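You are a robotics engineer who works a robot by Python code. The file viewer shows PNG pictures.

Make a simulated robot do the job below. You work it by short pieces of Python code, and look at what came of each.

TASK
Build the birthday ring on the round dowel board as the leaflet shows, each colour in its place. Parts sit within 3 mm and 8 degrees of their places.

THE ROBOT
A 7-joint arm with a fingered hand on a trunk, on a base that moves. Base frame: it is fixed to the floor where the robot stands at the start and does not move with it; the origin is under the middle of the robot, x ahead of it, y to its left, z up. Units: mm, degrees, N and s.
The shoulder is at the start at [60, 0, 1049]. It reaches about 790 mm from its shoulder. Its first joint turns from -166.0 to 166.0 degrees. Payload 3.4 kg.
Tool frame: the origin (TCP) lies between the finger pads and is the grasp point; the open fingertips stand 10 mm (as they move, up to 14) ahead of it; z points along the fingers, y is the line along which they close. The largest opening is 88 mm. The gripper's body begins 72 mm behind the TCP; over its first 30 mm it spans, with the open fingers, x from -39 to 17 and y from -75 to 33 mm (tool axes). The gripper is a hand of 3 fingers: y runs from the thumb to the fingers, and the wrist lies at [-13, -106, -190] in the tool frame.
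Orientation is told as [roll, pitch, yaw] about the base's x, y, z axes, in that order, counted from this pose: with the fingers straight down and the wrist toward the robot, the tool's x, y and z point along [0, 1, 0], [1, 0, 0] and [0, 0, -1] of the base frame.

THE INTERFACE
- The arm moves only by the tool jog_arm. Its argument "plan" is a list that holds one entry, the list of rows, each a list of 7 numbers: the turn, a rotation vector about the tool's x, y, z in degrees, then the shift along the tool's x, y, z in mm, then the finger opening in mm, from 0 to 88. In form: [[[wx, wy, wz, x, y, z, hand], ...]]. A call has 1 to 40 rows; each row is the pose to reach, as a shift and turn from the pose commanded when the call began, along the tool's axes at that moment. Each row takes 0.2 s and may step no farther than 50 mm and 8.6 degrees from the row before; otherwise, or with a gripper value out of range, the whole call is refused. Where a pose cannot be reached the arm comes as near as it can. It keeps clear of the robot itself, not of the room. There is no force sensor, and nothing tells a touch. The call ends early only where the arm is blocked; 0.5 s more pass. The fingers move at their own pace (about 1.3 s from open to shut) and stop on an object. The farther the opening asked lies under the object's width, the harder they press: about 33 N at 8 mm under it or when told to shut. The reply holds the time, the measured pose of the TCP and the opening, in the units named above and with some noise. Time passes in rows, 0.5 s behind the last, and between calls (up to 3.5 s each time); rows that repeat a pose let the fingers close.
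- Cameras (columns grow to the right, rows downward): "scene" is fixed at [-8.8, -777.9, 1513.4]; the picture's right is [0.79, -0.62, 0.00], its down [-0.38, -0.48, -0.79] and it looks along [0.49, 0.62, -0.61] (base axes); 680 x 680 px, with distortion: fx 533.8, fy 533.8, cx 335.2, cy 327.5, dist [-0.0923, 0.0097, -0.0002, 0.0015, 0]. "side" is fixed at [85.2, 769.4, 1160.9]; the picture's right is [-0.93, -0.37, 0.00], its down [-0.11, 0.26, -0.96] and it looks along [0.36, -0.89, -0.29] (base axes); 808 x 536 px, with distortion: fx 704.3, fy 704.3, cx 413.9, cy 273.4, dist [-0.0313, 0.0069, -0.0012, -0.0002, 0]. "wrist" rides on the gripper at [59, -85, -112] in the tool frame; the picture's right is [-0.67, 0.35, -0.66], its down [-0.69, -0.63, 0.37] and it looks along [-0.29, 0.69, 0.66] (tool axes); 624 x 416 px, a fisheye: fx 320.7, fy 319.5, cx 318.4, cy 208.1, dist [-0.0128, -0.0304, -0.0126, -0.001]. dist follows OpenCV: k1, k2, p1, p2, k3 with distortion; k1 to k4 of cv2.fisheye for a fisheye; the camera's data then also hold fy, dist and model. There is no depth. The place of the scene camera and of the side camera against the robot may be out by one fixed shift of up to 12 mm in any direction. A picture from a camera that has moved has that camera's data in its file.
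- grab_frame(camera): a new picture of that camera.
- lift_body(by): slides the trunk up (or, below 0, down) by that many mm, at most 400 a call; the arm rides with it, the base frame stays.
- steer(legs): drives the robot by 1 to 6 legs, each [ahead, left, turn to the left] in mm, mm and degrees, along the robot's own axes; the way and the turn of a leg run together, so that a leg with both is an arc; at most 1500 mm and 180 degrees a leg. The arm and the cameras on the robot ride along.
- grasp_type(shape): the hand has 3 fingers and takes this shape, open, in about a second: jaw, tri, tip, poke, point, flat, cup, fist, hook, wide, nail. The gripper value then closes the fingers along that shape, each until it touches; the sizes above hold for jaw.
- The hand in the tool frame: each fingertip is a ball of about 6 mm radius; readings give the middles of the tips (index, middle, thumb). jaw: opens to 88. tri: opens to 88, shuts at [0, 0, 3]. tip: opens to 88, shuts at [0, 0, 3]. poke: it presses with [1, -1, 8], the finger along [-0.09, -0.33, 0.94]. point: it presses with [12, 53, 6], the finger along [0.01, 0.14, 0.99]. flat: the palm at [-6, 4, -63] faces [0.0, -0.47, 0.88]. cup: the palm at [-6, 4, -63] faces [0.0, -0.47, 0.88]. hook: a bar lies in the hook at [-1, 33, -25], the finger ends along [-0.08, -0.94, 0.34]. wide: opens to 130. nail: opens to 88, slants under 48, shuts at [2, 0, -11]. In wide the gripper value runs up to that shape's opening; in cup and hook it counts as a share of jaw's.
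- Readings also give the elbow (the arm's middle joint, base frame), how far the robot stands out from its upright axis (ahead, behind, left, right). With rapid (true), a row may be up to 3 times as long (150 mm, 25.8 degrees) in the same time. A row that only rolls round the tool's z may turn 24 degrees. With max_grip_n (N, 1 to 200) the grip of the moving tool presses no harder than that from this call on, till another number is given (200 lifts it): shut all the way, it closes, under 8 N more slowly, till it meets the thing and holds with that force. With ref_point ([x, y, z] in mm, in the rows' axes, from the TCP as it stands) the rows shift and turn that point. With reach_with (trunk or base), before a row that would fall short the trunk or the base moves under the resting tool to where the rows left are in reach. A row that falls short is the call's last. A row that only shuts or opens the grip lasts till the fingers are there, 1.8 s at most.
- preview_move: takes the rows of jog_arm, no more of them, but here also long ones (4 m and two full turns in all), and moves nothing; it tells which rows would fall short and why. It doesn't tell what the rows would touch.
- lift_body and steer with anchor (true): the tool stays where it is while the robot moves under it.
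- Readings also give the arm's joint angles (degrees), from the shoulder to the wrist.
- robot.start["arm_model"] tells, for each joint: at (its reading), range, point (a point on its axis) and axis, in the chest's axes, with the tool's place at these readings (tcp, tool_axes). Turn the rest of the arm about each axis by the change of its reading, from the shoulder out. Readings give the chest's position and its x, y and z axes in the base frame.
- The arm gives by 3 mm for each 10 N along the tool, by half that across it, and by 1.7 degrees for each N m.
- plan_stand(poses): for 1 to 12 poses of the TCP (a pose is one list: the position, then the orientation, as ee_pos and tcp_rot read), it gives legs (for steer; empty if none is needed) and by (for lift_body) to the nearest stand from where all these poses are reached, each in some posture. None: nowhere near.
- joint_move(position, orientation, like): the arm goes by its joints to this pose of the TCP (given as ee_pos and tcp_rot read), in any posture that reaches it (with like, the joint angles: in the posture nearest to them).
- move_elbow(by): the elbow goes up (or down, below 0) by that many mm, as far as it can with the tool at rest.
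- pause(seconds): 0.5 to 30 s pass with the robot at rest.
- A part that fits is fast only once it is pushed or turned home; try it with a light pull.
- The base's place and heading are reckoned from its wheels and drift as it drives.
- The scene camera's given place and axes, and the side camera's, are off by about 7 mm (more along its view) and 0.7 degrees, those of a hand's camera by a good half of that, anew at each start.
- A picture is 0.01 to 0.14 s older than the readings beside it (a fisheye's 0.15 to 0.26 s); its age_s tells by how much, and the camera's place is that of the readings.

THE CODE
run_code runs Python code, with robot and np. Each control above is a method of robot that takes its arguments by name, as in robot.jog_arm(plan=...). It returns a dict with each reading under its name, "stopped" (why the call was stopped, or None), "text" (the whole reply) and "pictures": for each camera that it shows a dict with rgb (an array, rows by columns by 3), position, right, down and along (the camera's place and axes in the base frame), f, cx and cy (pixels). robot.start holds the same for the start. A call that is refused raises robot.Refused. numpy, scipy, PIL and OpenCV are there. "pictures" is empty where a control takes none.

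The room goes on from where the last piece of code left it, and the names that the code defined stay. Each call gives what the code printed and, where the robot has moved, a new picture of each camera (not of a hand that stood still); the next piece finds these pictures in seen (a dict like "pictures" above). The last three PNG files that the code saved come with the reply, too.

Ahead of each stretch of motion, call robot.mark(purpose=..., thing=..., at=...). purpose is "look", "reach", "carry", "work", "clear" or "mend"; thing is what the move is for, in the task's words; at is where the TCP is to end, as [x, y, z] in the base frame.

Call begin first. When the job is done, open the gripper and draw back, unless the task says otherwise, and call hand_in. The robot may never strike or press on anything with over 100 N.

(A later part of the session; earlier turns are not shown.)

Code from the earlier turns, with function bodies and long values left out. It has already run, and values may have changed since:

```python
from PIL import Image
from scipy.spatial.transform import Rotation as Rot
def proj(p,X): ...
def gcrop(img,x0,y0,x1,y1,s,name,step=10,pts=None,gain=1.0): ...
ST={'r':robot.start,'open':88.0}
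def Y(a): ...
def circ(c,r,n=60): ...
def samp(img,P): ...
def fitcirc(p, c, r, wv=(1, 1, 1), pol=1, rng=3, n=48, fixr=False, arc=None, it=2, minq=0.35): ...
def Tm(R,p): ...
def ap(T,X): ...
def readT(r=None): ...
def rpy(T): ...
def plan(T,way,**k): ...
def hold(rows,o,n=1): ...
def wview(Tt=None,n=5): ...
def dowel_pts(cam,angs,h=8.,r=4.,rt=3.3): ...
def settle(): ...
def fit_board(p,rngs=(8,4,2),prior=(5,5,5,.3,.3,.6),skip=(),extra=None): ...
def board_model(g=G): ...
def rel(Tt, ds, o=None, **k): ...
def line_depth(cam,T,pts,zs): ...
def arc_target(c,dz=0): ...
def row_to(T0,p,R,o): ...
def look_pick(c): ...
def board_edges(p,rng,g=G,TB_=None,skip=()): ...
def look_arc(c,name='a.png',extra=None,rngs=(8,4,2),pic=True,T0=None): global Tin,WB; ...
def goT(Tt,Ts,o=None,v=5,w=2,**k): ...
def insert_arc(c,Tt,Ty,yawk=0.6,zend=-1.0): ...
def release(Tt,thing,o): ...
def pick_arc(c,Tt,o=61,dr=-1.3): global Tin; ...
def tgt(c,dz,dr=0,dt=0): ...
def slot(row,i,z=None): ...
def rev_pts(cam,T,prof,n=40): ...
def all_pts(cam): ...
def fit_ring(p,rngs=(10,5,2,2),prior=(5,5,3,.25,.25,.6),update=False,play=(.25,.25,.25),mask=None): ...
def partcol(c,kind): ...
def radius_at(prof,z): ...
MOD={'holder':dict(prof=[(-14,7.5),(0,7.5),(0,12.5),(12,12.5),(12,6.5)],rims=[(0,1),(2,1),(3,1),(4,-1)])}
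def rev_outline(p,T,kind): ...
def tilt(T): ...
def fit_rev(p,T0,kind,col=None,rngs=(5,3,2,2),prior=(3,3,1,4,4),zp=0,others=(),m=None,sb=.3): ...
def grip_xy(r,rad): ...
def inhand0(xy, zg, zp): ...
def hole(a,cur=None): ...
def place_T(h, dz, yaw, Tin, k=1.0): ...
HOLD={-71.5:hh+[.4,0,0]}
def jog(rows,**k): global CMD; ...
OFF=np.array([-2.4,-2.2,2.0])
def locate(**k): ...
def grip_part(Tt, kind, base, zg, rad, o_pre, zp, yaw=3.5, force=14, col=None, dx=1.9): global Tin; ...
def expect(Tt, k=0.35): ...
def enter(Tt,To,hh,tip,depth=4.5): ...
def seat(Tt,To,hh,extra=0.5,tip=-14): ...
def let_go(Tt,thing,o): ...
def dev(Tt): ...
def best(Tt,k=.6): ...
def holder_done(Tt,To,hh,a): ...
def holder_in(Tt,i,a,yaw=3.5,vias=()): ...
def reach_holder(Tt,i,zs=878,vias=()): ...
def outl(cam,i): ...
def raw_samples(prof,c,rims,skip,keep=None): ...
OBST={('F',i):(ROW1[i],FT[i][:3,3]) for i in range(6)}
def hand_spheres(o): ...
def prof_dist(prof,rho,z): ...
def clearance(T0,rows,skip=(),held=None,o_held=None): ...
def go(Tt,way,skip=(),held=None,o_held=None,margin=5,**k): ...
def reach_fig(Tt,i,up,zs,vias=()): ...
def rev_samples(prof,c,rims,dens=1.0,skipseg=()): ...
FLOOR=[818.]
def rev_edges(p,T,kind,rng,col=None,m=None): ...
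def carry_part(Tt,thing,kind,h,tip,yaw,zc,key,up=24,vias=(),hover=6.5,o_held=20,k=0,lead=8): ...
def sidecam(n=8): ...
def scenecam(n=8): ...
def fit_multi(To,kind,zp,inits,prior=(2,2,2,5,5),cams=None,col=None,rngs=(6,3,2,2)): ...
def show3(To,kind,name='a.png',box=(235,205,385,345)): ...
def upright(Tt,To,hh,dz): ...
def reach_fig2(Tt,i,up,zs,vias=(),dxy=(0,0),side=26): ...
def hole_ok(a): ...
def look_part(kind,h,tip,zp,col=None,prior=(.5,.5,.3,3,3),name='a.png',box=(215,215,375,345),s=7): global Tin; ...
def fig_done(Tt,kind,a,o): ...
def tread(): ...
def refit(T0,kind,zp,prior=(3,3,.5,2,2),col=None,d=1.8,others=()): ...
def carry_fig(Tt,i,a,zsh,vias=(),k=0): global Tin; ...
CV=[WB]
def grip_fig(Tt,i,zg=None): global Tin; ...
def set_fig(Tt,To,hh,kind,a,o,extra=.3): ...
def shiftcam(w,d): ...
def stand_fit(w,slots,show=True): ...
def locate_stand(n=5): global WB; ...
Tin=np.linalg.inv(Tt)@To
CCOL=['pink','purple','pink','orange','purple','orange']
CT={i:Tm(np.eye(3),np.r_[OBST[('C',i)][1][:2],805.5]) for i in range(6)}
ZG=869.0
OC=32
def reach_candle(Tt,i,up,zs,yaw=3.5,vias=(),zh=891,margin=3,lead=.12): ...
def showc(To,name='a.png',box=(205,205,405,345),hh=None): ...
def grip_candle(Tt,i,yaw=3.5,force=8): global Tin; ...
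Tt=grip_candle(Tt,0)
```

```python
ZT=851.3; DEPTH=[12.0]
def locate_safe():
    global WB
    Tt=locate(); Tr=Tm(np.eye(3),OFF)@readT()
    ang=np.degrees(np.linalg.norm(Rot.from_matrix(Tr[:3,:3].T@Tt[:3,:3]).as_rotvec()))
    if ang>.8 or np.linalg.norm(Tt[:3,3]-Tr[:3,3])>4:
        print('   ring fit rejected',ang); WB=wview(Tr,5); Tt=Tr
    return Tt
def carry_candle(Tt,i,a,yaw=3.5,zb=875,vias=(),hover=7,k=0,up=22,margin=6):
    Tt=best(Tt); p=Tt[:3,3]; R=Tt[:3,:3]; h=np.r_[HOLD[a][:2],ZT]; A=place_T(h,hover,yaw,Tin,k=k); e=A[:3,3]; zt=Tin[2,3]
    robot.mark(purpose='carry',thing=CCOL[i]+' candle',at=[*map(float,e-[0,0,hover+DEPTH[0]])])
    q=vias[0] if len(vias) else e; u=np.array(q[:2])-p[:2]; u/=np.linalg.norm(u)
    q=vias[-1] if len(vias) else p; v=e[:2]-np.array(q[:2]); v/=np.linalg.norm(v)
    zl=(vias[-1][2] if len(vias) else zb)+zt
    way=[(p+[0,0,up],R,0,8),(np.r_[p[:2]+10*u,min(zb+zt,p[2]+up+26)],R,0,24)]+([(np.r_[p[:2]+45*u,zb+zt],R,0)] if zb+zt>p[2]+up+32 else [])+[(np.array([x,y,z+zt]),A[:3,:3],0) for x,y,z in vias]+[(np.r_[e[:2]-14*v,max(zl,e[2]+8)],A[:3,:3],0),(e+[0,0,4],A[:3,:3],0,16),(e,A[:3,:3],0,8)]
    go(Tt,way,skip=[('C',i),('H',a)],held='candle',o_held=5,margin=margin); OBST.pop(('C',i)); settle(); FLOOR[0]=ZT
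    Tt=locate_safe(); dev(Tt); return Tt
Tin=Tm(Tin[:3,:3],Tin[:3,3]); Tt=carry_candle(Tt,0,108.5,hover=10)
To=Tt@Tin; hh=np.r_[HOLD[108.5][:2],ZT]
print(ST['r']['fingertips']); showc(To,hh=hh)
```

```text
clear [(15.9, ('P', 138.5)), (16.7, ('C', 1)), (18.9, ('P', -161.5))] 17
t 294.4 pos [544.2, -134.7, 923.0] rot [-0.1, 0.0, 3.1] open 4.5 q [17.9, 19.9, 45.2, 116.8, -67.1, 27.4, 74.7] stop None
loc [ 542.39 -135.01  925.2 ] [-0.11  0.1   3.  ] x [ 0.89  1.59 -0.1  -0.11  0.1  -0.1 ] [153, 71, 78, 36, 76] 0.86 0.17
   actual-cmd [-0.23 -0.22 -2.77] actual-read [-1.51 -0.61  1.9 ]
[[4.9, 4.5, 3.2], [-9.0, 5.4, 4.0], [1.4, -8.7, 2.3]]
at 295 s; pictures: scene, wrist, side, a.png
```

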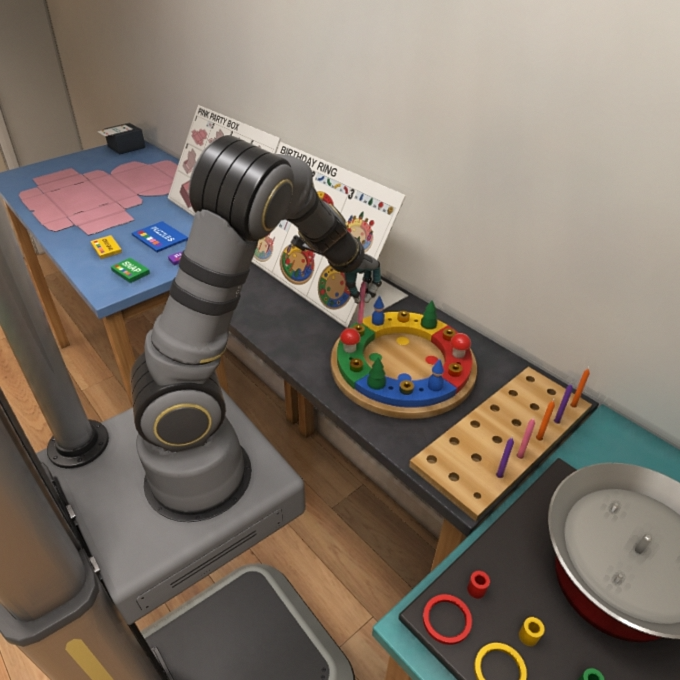

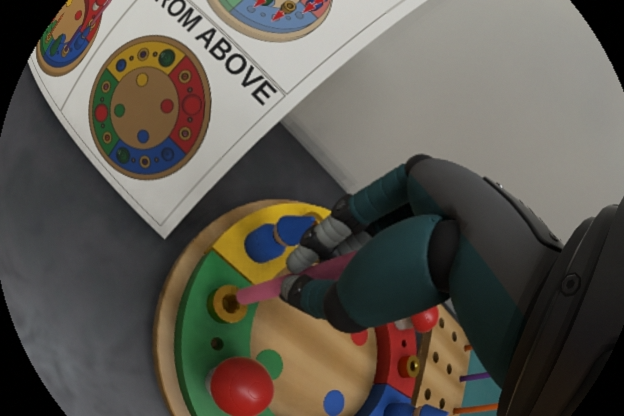

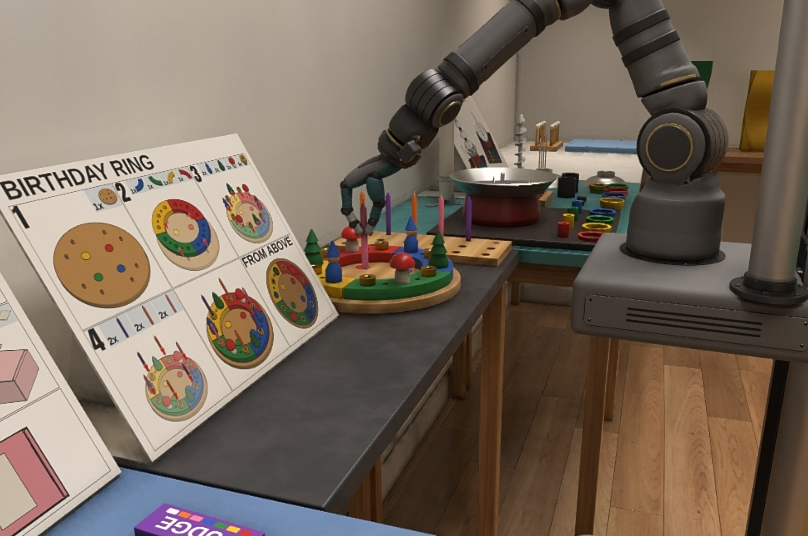

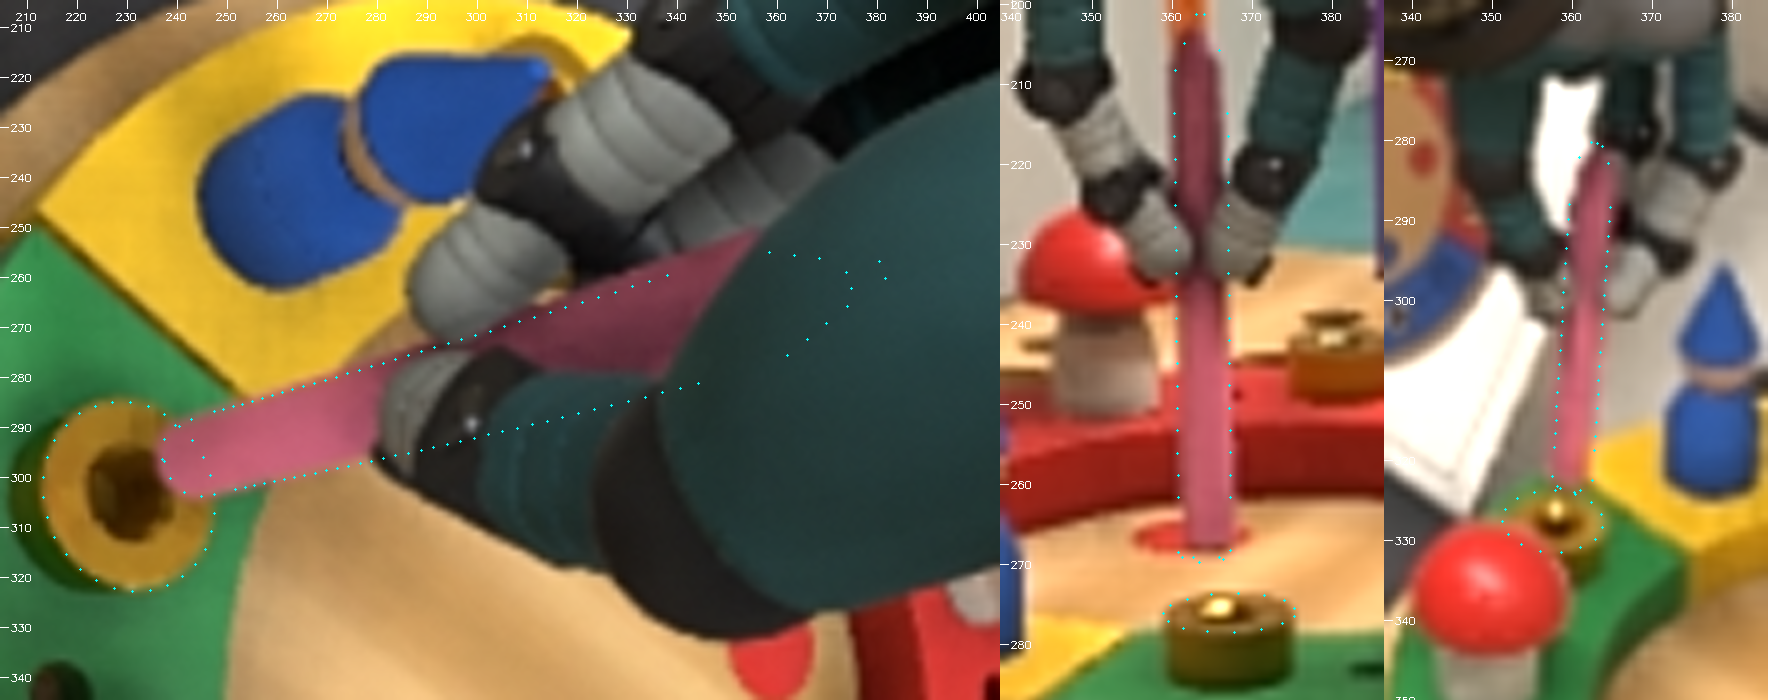

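```python
SD,SN=sidecam(),scenecam()
for oth in ([],[(SD,.4)],[(SD,.4),(SN,.4)]):
    T,info=fit_rev(WB,To,'candle','pink',zp=60,prior=(1.2,1.2,3,4,4),rngs=(6,3,2,2),others=oth)
    print(len(oth),info,'end-bore',T[:3,3]-hh,'tilt',tilt(T),'in hand',ap(np.linalg.inv(Tt)@T,[0,0,60])[0])
f=fitcirc(WB,hh,12.5,wv=(1,.3,-1),pol=-1); print('outer',f)
for pol in(1,-1): print(pol,fitcirc(WB,hh,12.5,wv=(1,0,0),pol=pol),fitcirc(WB,hh,6.5,pol=pol))
showc(T,hh=hh)
```

```text
0 {'x': array([ 0.55,  0.77,  0.53, -0.09,  1.62, -0.12]), 'n': 104, 'inl': 94, 'bias': {'r0': (2, 0.05), 'r1': (13, 0.02), 's1': (89, 0.02)}} end-bore [ 4.13  0.04 10.87] tilt [ 1.46 -1.64] in hand [-2.9   0.27  3.08]
1 {'x': array([ 0.  ,  1.13,  1.3 , -0.19,  1.48, -0.09]), 'n': 102, 'inl': 91, 'bias': {'r0': (2, -0.01), 'r1': (13, -0.02), 's1': (87, 0.02)}} end-bore [ 3.72  0.3  11.63] tilt [ 1.32 -1.55] in hand [-2.51 -0.26  2.31]
2 {'x': array([ 0.74,  0.49,  0.97,  0.18,  1.8 , -0.22]), 'n': 103, 'inl': 88, 'bias': {'r0': (2, 0.27), 'r1': (13, 0.12), 's1': (88, -0.02)}} end-bore [ 4.12  0.04 11.32] tilt [ 1.64 -1.92] in hand [-3.18  0.44  2.64]
outer (array([ 537.33, -135.86,  851.3 ]), np.float64(12.508194899766531), 0.07015972345532497, 0.8541666666666666)
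1 None (array([ 537.4 , -135.88,  851.3 ]), np.float64(6.385113767125809), 0.17322243270577342, 0.8541666666666666)
-1 (array([ 537.4, -135.9,  851.3]), np.float64(12.541033467296218), 0.1187135724433565, 0.875) (array([ 537.32, -135.83,  851.3 ]), np.float64(8.31230147320737), 0.19854753256916627, 0.5)
at 295 s; pictures: a.png
```

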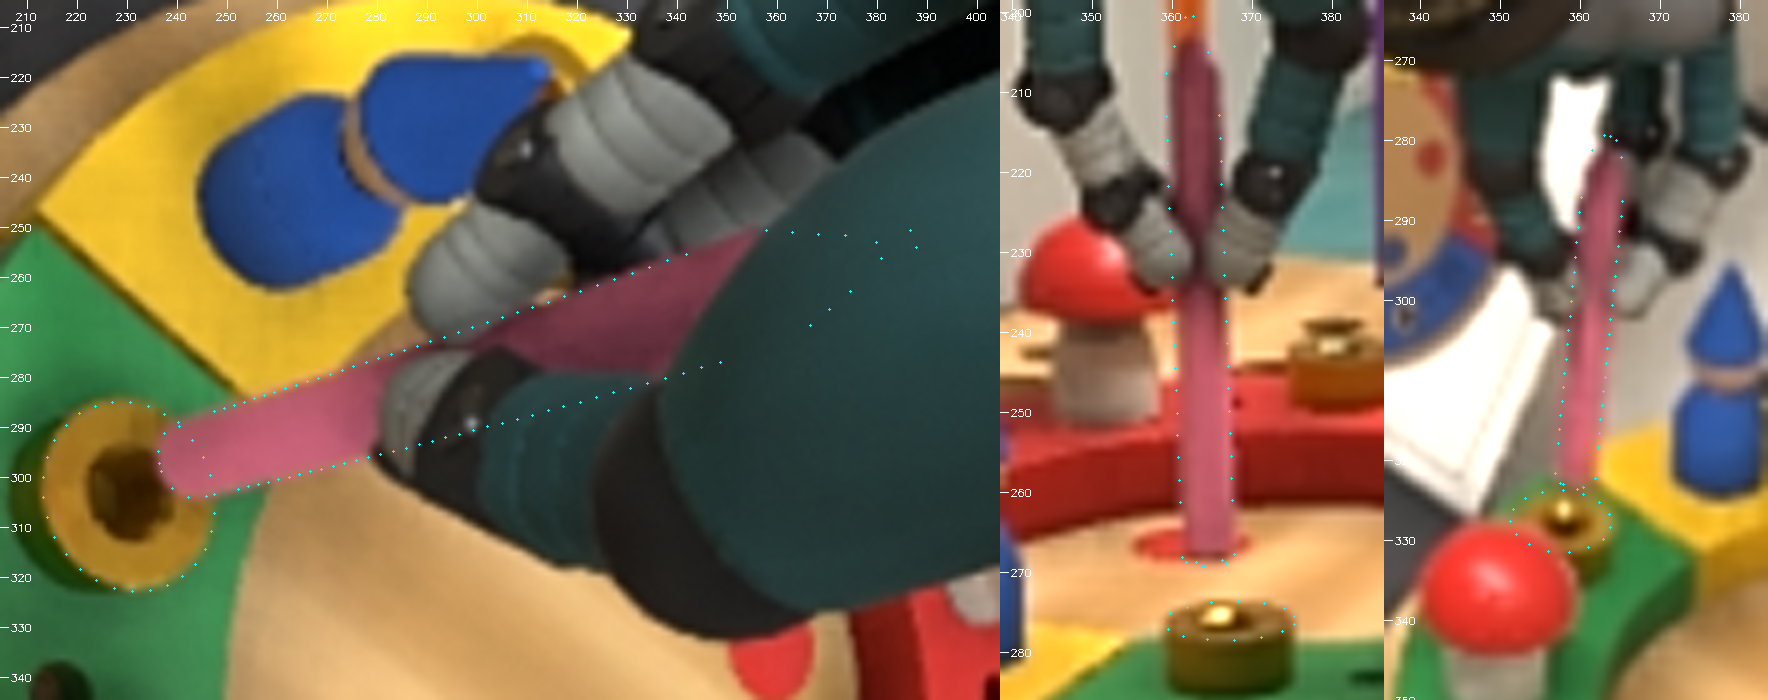

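```python
def bore(a):
    h=np.r_[HOLD[a][:2],ZT]; f=fitcirc(WB,h,12.5,wv=(1,0,0),pol=-1,fixr=True); g=fitcirc(WB,h,12.5,wv=(1,.3,-1),pol=-1,fixr=True)
    f=max([x for x in(f,g) if x is not None],key=lambda x:x[3],default=None)
    if f is None or f[3]<.4 or np.linalg.norm(f[0]-h)>2.5: print('   bore not seen',f); return h
    print('   bore',f[0]-h,round(f[2],2),round(f[3],2)); return f[0]
def look_candle(i,a,Tt,prior=(1,1,1,3,3),name='a.png',rngs=(6,3,2,2)):
    global Tin
    hh=bore(a); To,info=fit_rev(WB,Tt@Tin,'candle',CCOL[i],zp=60,prior=prior,rngs=rngs,others=[(sidecam(),.45)]); Tin=np.linalg.inv(Tt)@To
    print(info,'\nend-bore',To[:3,3]-hh,'tilt',tilt(To),'in hand',ap(Tin,[0,0,60])[0],ST['r']['fingertips'])
    if name: showc(To,name,hh=hh)
    return To,hh
def align_candle(Tt,To,hh,dz=3):
    A=upright(Tt,To,hh,dz); T0=best(Tt,.35)
    rows=[row_to(T0,T0[:3,3]*(1-f)+A[:3,3]*f+[0,0,(A[2,3]-T0[2,3])*(g-f)],T0[:3,:3]@Rot.from_rotvec(f*Rot.from_matrix(T0[:3,:3].T@A[:3,:3]).as_rotvec()).as_matrix(),0) for f,g in((.5,.3),(.9,.7),(1,1))]
    jog(rows); settle(); Tt=locate_safe(); dev(Tt); return Tt
hh=bore(108.5)
To,info=fit_rev(WB,To,'candle','pink',zp=60,prior=(1.2,1.2,3,4,4),rngs=(6,3,2,2),others=[(SD,.4)]); Tin=np.linalg.inv(Tt)@To
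Tt=align_candle(Tt,To,hh,3)
To,hh=look_candle(0,108.5,Tt)
```

```text
bore [0.22 0.32 0.  ] 0.11 0.85
t 296.5 pos [539.1, -131.4, 913.6] rot [-1.9, -1.2, 3.1] open 4.2 q [13.8, 19.6, 42.6, 118.7, -74.3, 28.1, 82.6] stop None
loc [ 537.05 -133.35  916.01] [-2.02 -1.27  2.92] x [ 1.35  0.35 -1.09 -0.03  0.13 -0.18] [151, 72, 75, 24, 73] 0.9 0.14
   actual-cmd [-1.36 -0.26 -3.68] actual-read [-1.05 -1.85  0.91]
   bore [0.31 0.45 0.  ] 0.1 0.88
{'x': array([-0.45,  0.26,  1.3 , -0.42,  0.65, -0.14]), 'n': 108, 'inl': 96, 'bias': {'r0': (2, 0.12), 'r1': (13, -0.16), 's1': (93, 0.06)}} 
end-bore [-1.46 -0.67  3.79] tilt [0.5 0.7] in hand [-2.27 -0.67  0.99] [[4.9, 4.5, 3.2], [-9.0, 5.4, 4.0], [0.1, -8.1, 2.5]]
at 297 s; pictures: scene, wrist, side, a.png
```

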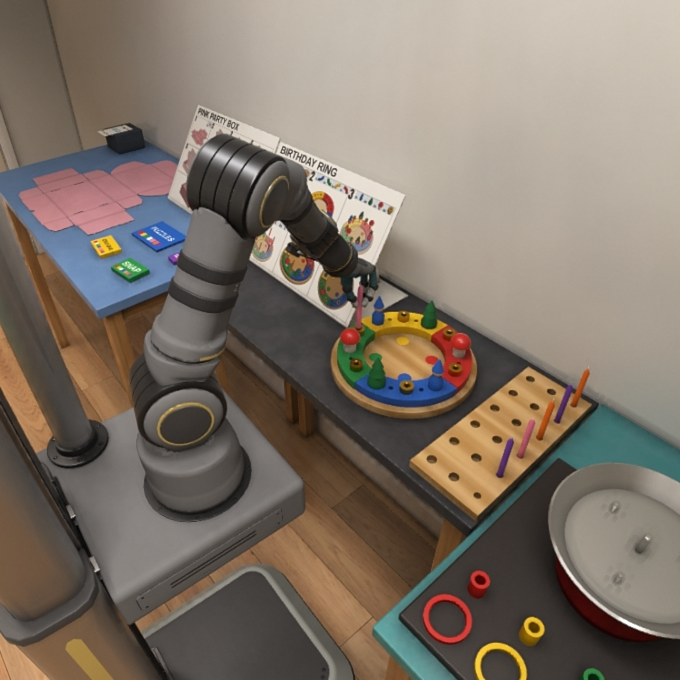

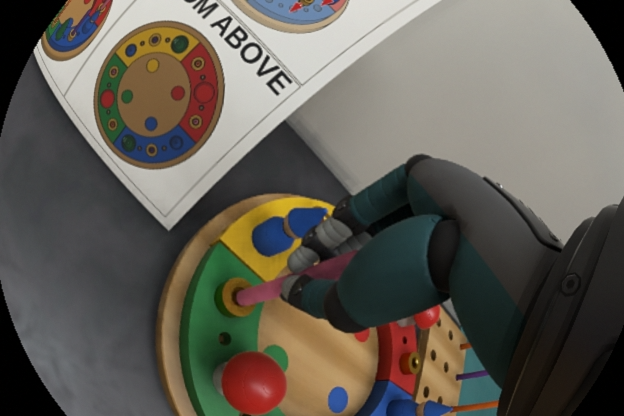

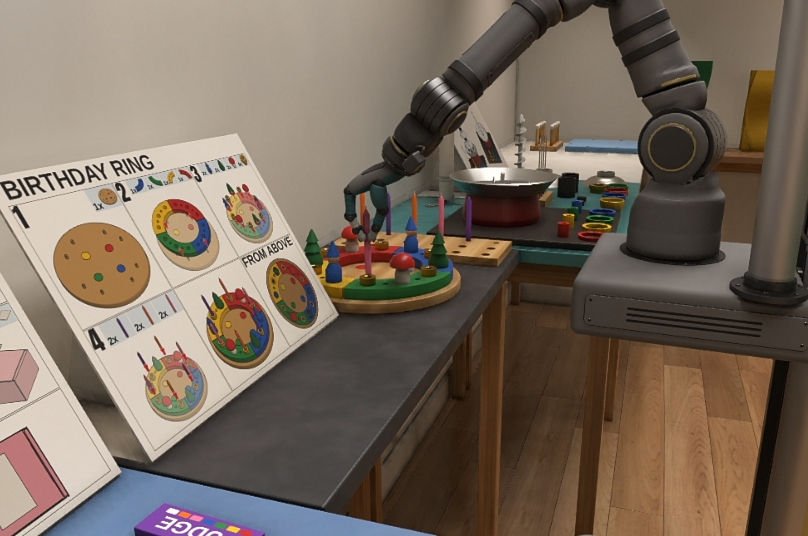

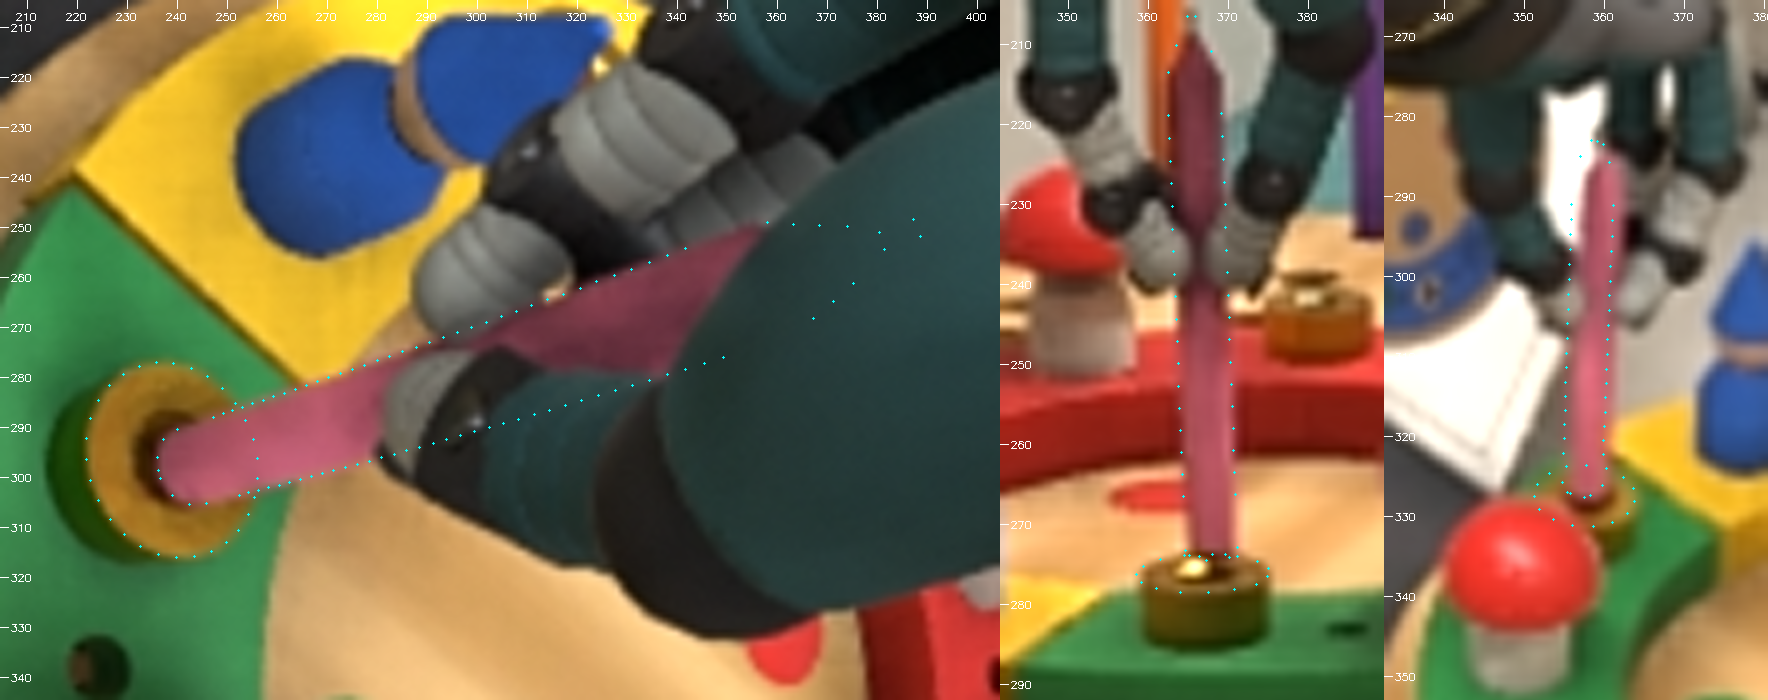

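```python
enter(Tt,To,hh,0,depth=5)
Tt=locate_safe(); dev(Tt)
To,hh=look_candle(0,108.5,Tt,prior=(.7,.7,.3,3,3))
```

```text
t 298.4 pos [539.3, -129.4, 905.7] rot [-2.0, -1.2, 3.2] open 4.2 q [12.3, 21.1, 41.2, 118.6, -77.4, 28.1, 85.5] stop None
loc [ 538.44 -131.18  907.67] [-2.08 -1.18  3.  ] x [ 1.64  0.62 -0.03  0.01  0.12 -0.  ] [142, 63, 85, 24, 77] 0.87 0.15
   actual-cmd [-1.72  1.19 -3.35] actual-read [-0.76 -1.58  1.97]
   bore [0.31 0.44 0.  ] 0.11 0.85
{'x': array([ 0.57, -0.29, -0.02, -0.19,  1.35, -0.11]), 'n': 93, 'inl': 80, 'bias': {'s1': (93, 0.02)}} 
end-bore [-1.02  0.95 -4.54] tilt [1.94 0.96] in hand [-2.59 -0.12  1.04] [[4.9, 4.5, 3.2], [-9.0, 5.4, 4.0], [0.1, -8.1, 2.5]]
at 299 s; pictures: scene, wrist, side, a.png
```

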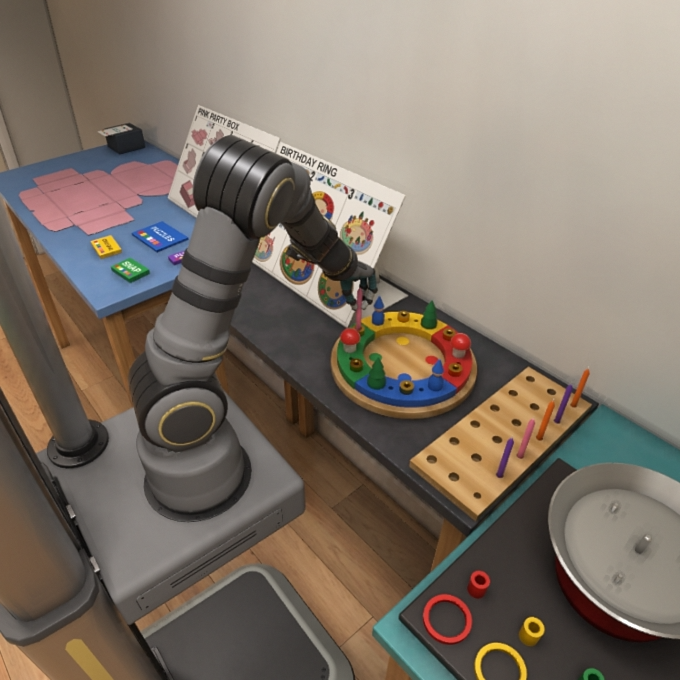

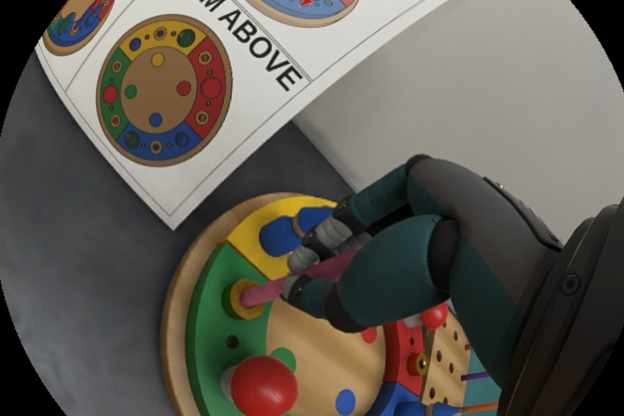

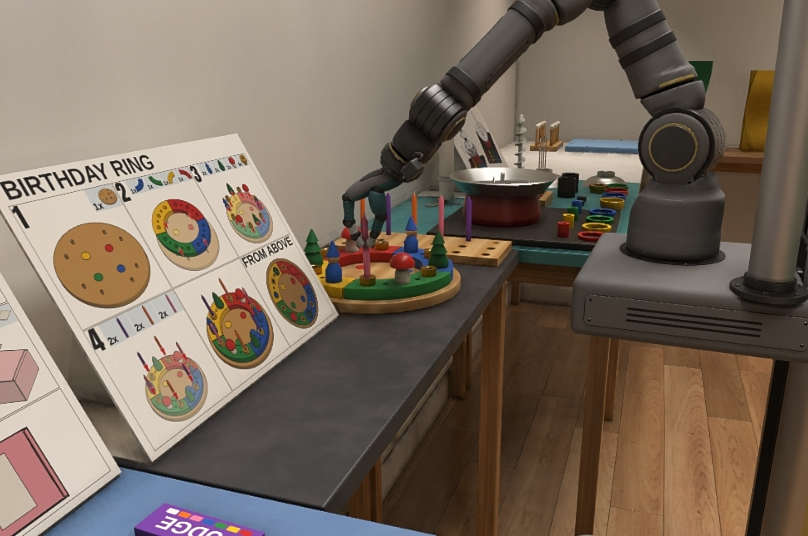

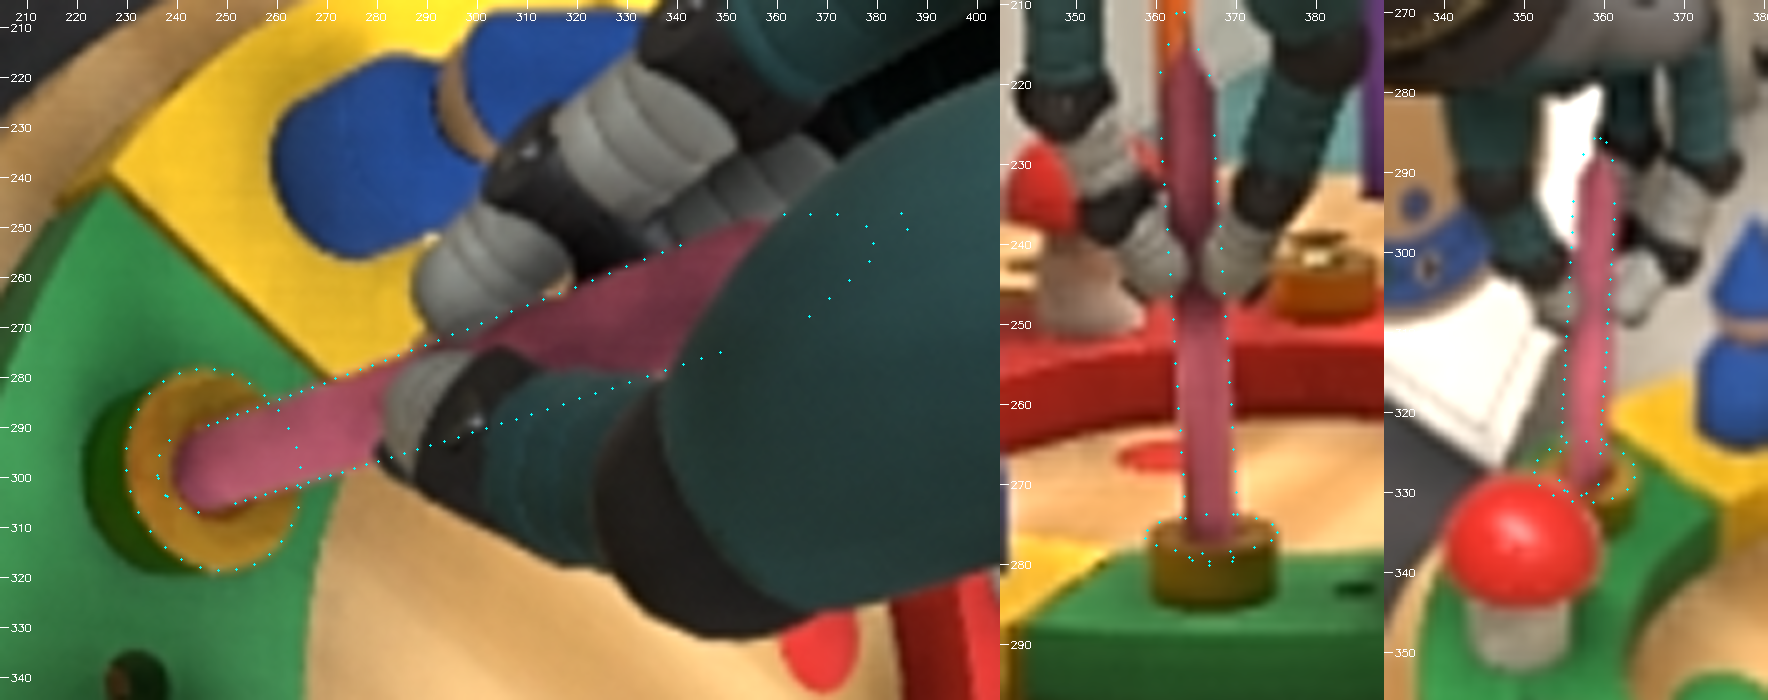

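```python
def top_z(To,i,cams=None):
    # height of the candle's cone from the side camera, along its own axis
    q=sidecam(); m={'prof':MOD['candle']['prof'],'rims':[]}
    out=[]
    for s in np.arange(-8,8.1,.5):
        T=To@Tm(np.eye(3),[0,0,s]); zz=np.arange(84,108,1.); P=proj(q,ap(T,np.c_[0*zz,0*zz,zz])); out.append(s)
    zz=np.arange(80,115,.5); P=proj(q,ap(To,np.c_[0*zz,0*zz,zz])); c=samp(q['rgb'],P[:,None,:])[:,0]
    return zz,c
def slide(Tt,To,hh,dz):
    gp=ap(To,[0,0,60])[0]; d=-(gp-hh+expect(Tt))*[1,1,0]; z=-dz-expect(Tt)[2]; n=max(3,int(dz/2.6))
    rel(Tt,[d*min(1,(k+1)/2)+[0,0,z*(k+1)/n] for k in range(n)]); settle()
SD0=sidecam(); To0=To.copy(); Tt0=Tt.copy()
slide(Tt,To,hh,9)
Tt=locate_safe()
To,hh=look_candle(0,108.5,Tt,prior=(.7,.7,.2,3,3))
SD1=sidecam()
Image.fromarray(np.hstack([gcrop(q['rgb'],345,200,385,295,9,None,gain=1.5) for q in(SD0,SD1)])).save('b.png')
print(Tt[:3,3]-Tt0[:3,3])
```

```text
t 299.8 pos [539.4, -131.4, 896.8] rot [-1.8, -1.2, 3.1] open 4.2 q [11.5, 22.0, 39.9, 119.1, -80.4, 27.6, 88.4] stop None
loc [ 538.07 -133.2   899.54] [-2.   -1.25  2.95] x [ 1.17  0.3   0.64 -0.2  -0.06 -0.15] [137, 59, 84, 23, 73] 0.88 0.15
   actual-cmd [-1.19  0.58 -2.63] actual-read [-1.23 -1.9   2.64]
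   bore [0.37 0.37 0.  ] 0.11 0.88
{'x': array([-0.18,  0.06, -0.02,  0.7 , -0.94, -0.15]), 'n': 82, 'inl': 70, 'bias': {'s1': (82, 0.04)}} 
end-bore [ -0.58  -0.12 -12.72] tilt [0.93 0.18] in hand [-2.53 -0.3   1.05] [[4.9, 4.5, 3.2], [-10.2, 5.6, 2.6], [0.1, -8.1, 2.5]]
[-0.37 -2.01 -8.12]
at 300 s; pictures: scene, wrist, side, a.png, b.png
```

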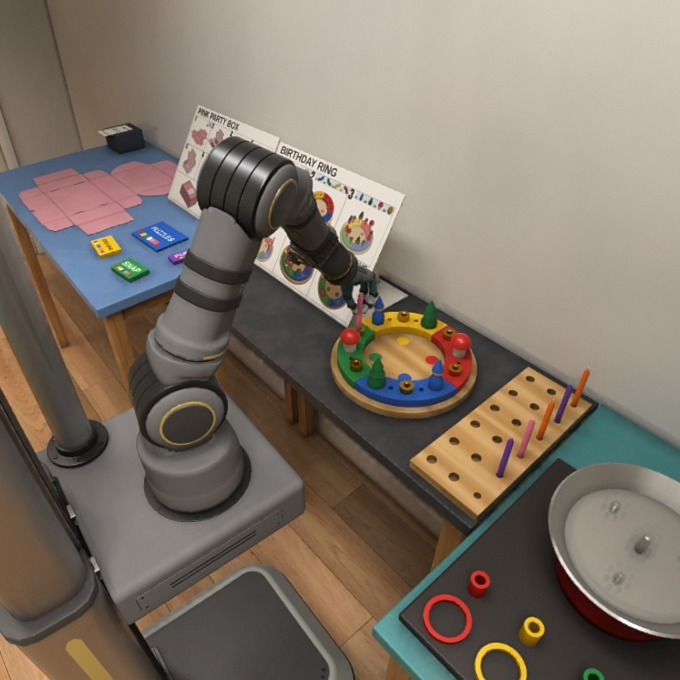

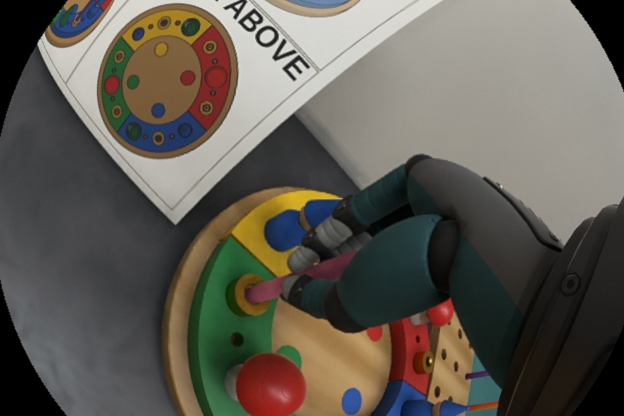

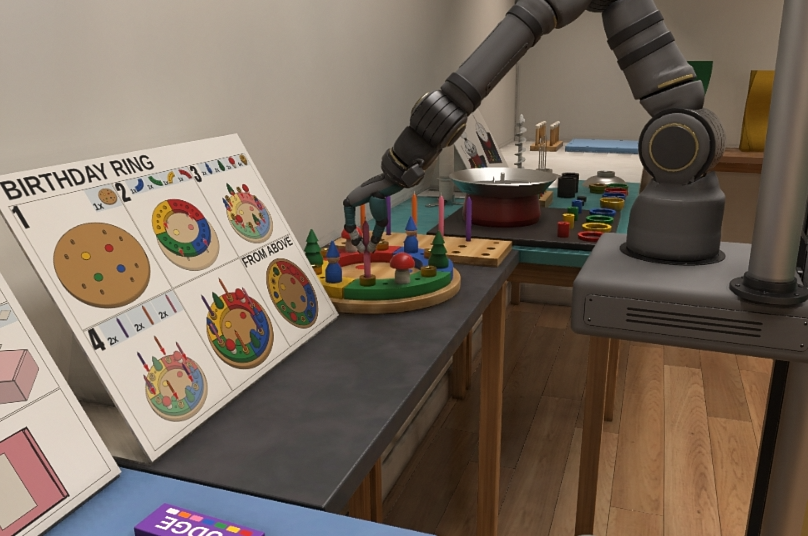

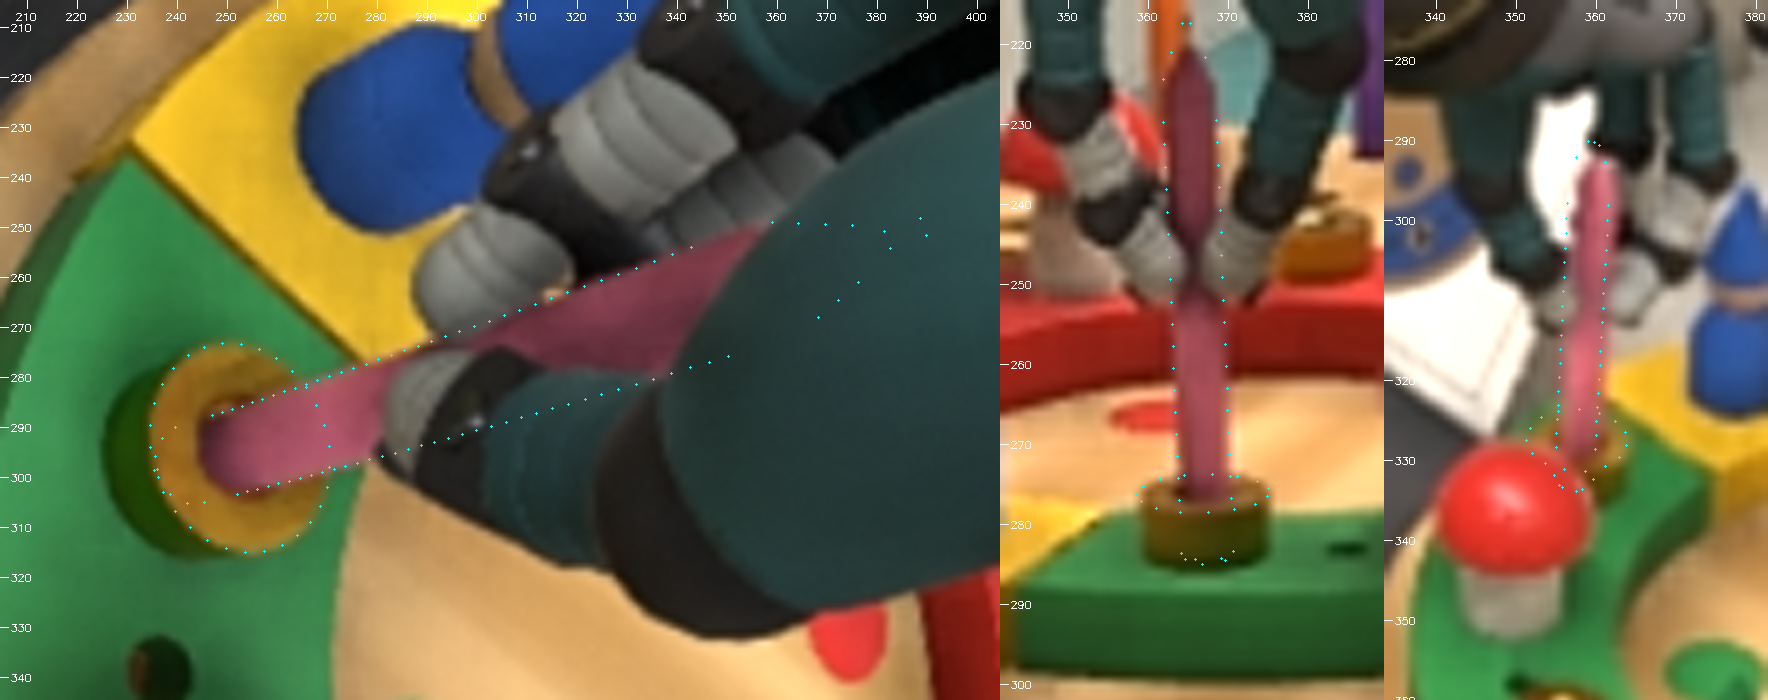

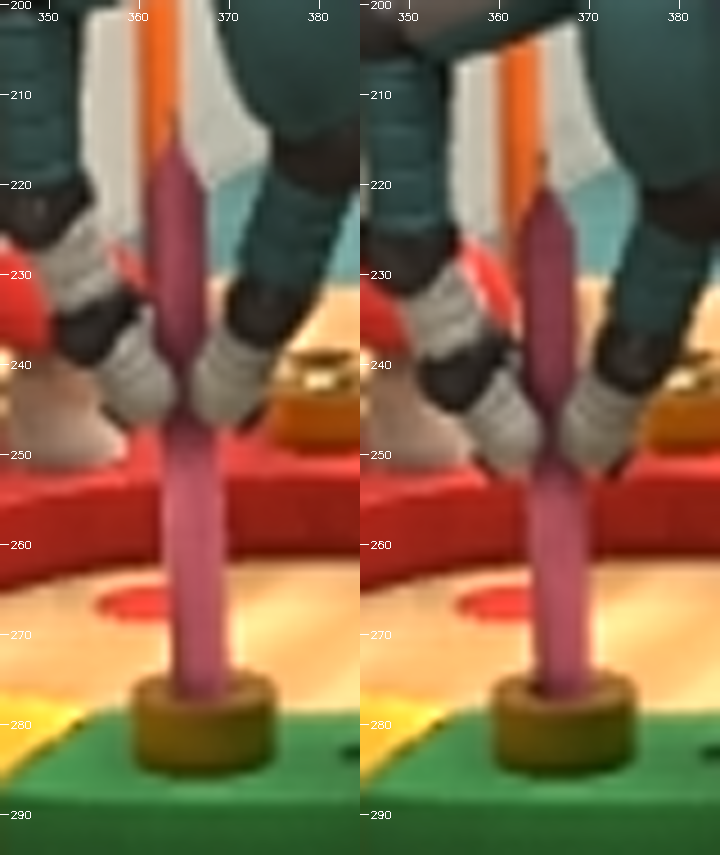

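```python
robot.mark(purpose='work',thing='pink candle',at=[float(Tt[0,3]),float(Tt[1,3]),float(Tt[2,3]-3)])
Tt0=Tt.copy(); rel(Tt,[[0,0,-1.5],[0,0,-3]]); settle()
Tt=locate_safe(); SD2=sidecam()
Image.fromarray(np.hstack([gcrop(q['rgb'],345,205,385,290,11,None,gain=1.5) for q in(SD0,SD1,SD2)])).save('b.png')
print(Tt[:3,3]-Tt0[:3,3],ST['r']['fingertips'])
```

```text
t 300.9 pos [539.7, -132.0, 896.1] rot [-1.9, -1.5, 3.2] open 4.8 q [11.3, 22.3, 39.5, 119.3, -81.5, 27.3, 89.3] stop None
loc [ 537.86 -133.95  897.81] [-2.02 -1.41  3.1 ] x [ 0.66  0.35 -0.19 -0.13  0.08 -0.11] [137, 57, 81, 23, 74] 0.9 0.15
   actual-cmd [-1.39 -0.18 -1.37] actual-read [-1.74 -1.85  1.81]
[-0.21 -0.75 -1.74] [[4.9, 4.5, 3.2], [-10.9, 5.0, 3.1], [0.1, -8.1, 2.5]]
at 301 s; pictures: scene, wrist, side, b.png
```

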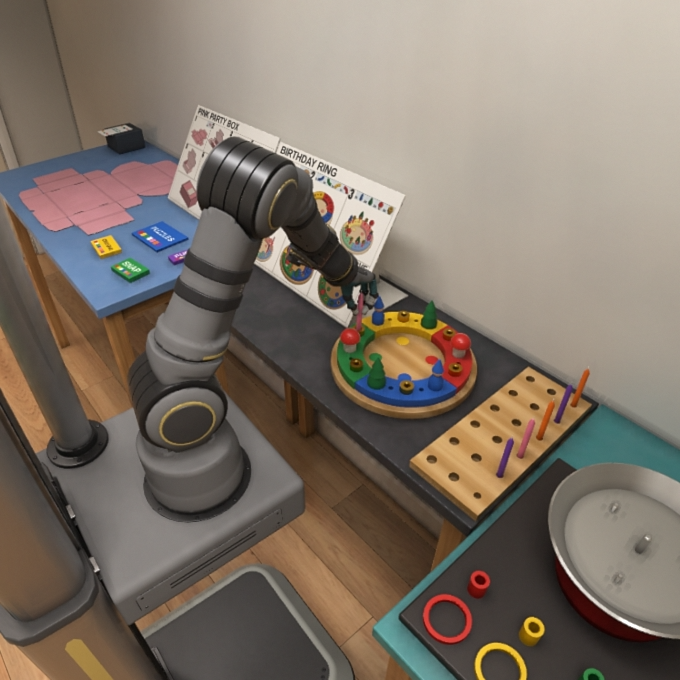

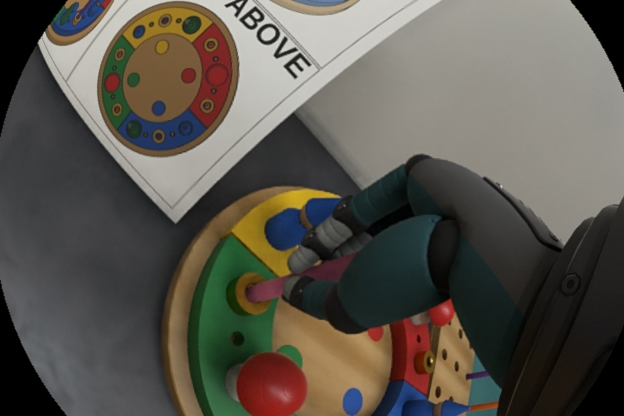

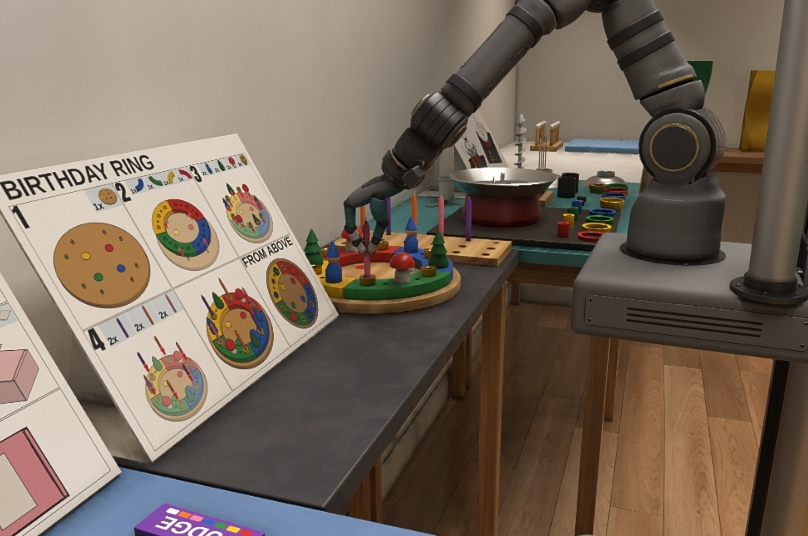

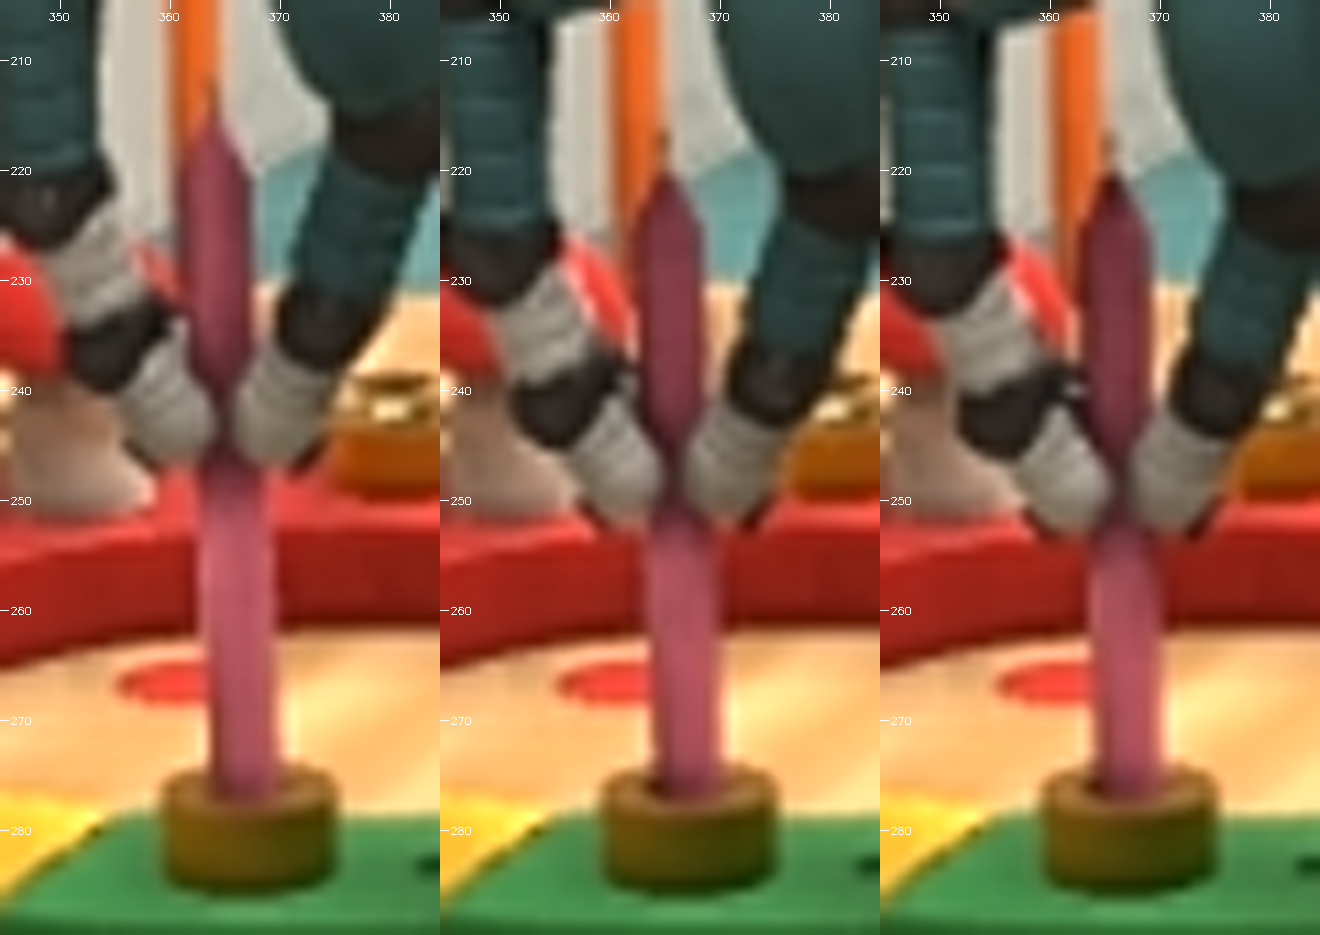

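```python
DEPTH[0]=11.2; CAND={}
def candle_done(Tt,i,a):
    let_go(Tt,CCOL[i]+' candle',OC); Tt=locate_safe(); hh=bore(a); b=hh-[0,0,DEPTH[0]]
    To,info=fit_rev(WB,Tm(np.eye(3),b),'candle',CCOL[i],zp=6,prior=(.5,.5,4,3,3),rngs=(7,4,2,2),others=[(sidecam(),.45)])
    print('standing',To[:3,3]-b,tilt(To),info); CAND[a]=(CCOL[i],To); OBST[('K',a)]=('candle',b+np.r_[(ap(To,[0,0,70])[0]-b)[:2],0])
    showc(To,'c.png',hh=hh); return best(Tt)
Tt=candle_done(Tt,0,108.5)
```

```text
t 302.8 pos [539.4, -132.5, 892.7] rot [-2.0, -1.3, 3.1] open 32.8 q [11.1, 22.5, 39.3, 119.4, -82.0, 27.3, 89.8] stop None
loc [ 537.98 -134.47  895.18] [-2.02 -1.15  3.03] x [ 0.98  0.23  0.48 -0.02  0.15 -0.07] [133, 72, 70, 25, 65] 0.9 0.15
   actual-cmd [-1.27 -0.71 -4.  ] actual-read [-1.42 -1.97  2.48]
   bore [0.25 0.36 0.  ] 0.09 0.85
standing [-0.16 -0.16 -4.65] [ 0.41 -0.81] {'x': array([-0.12, -0.24, -4.65,  0.81,  0.41, -0.1 ]), 'n': 124, 'inl': 118, 'bias': {'s1': (124, 0.01)}}
at 303 s; pictures: scene, wrist, side, c.png
```

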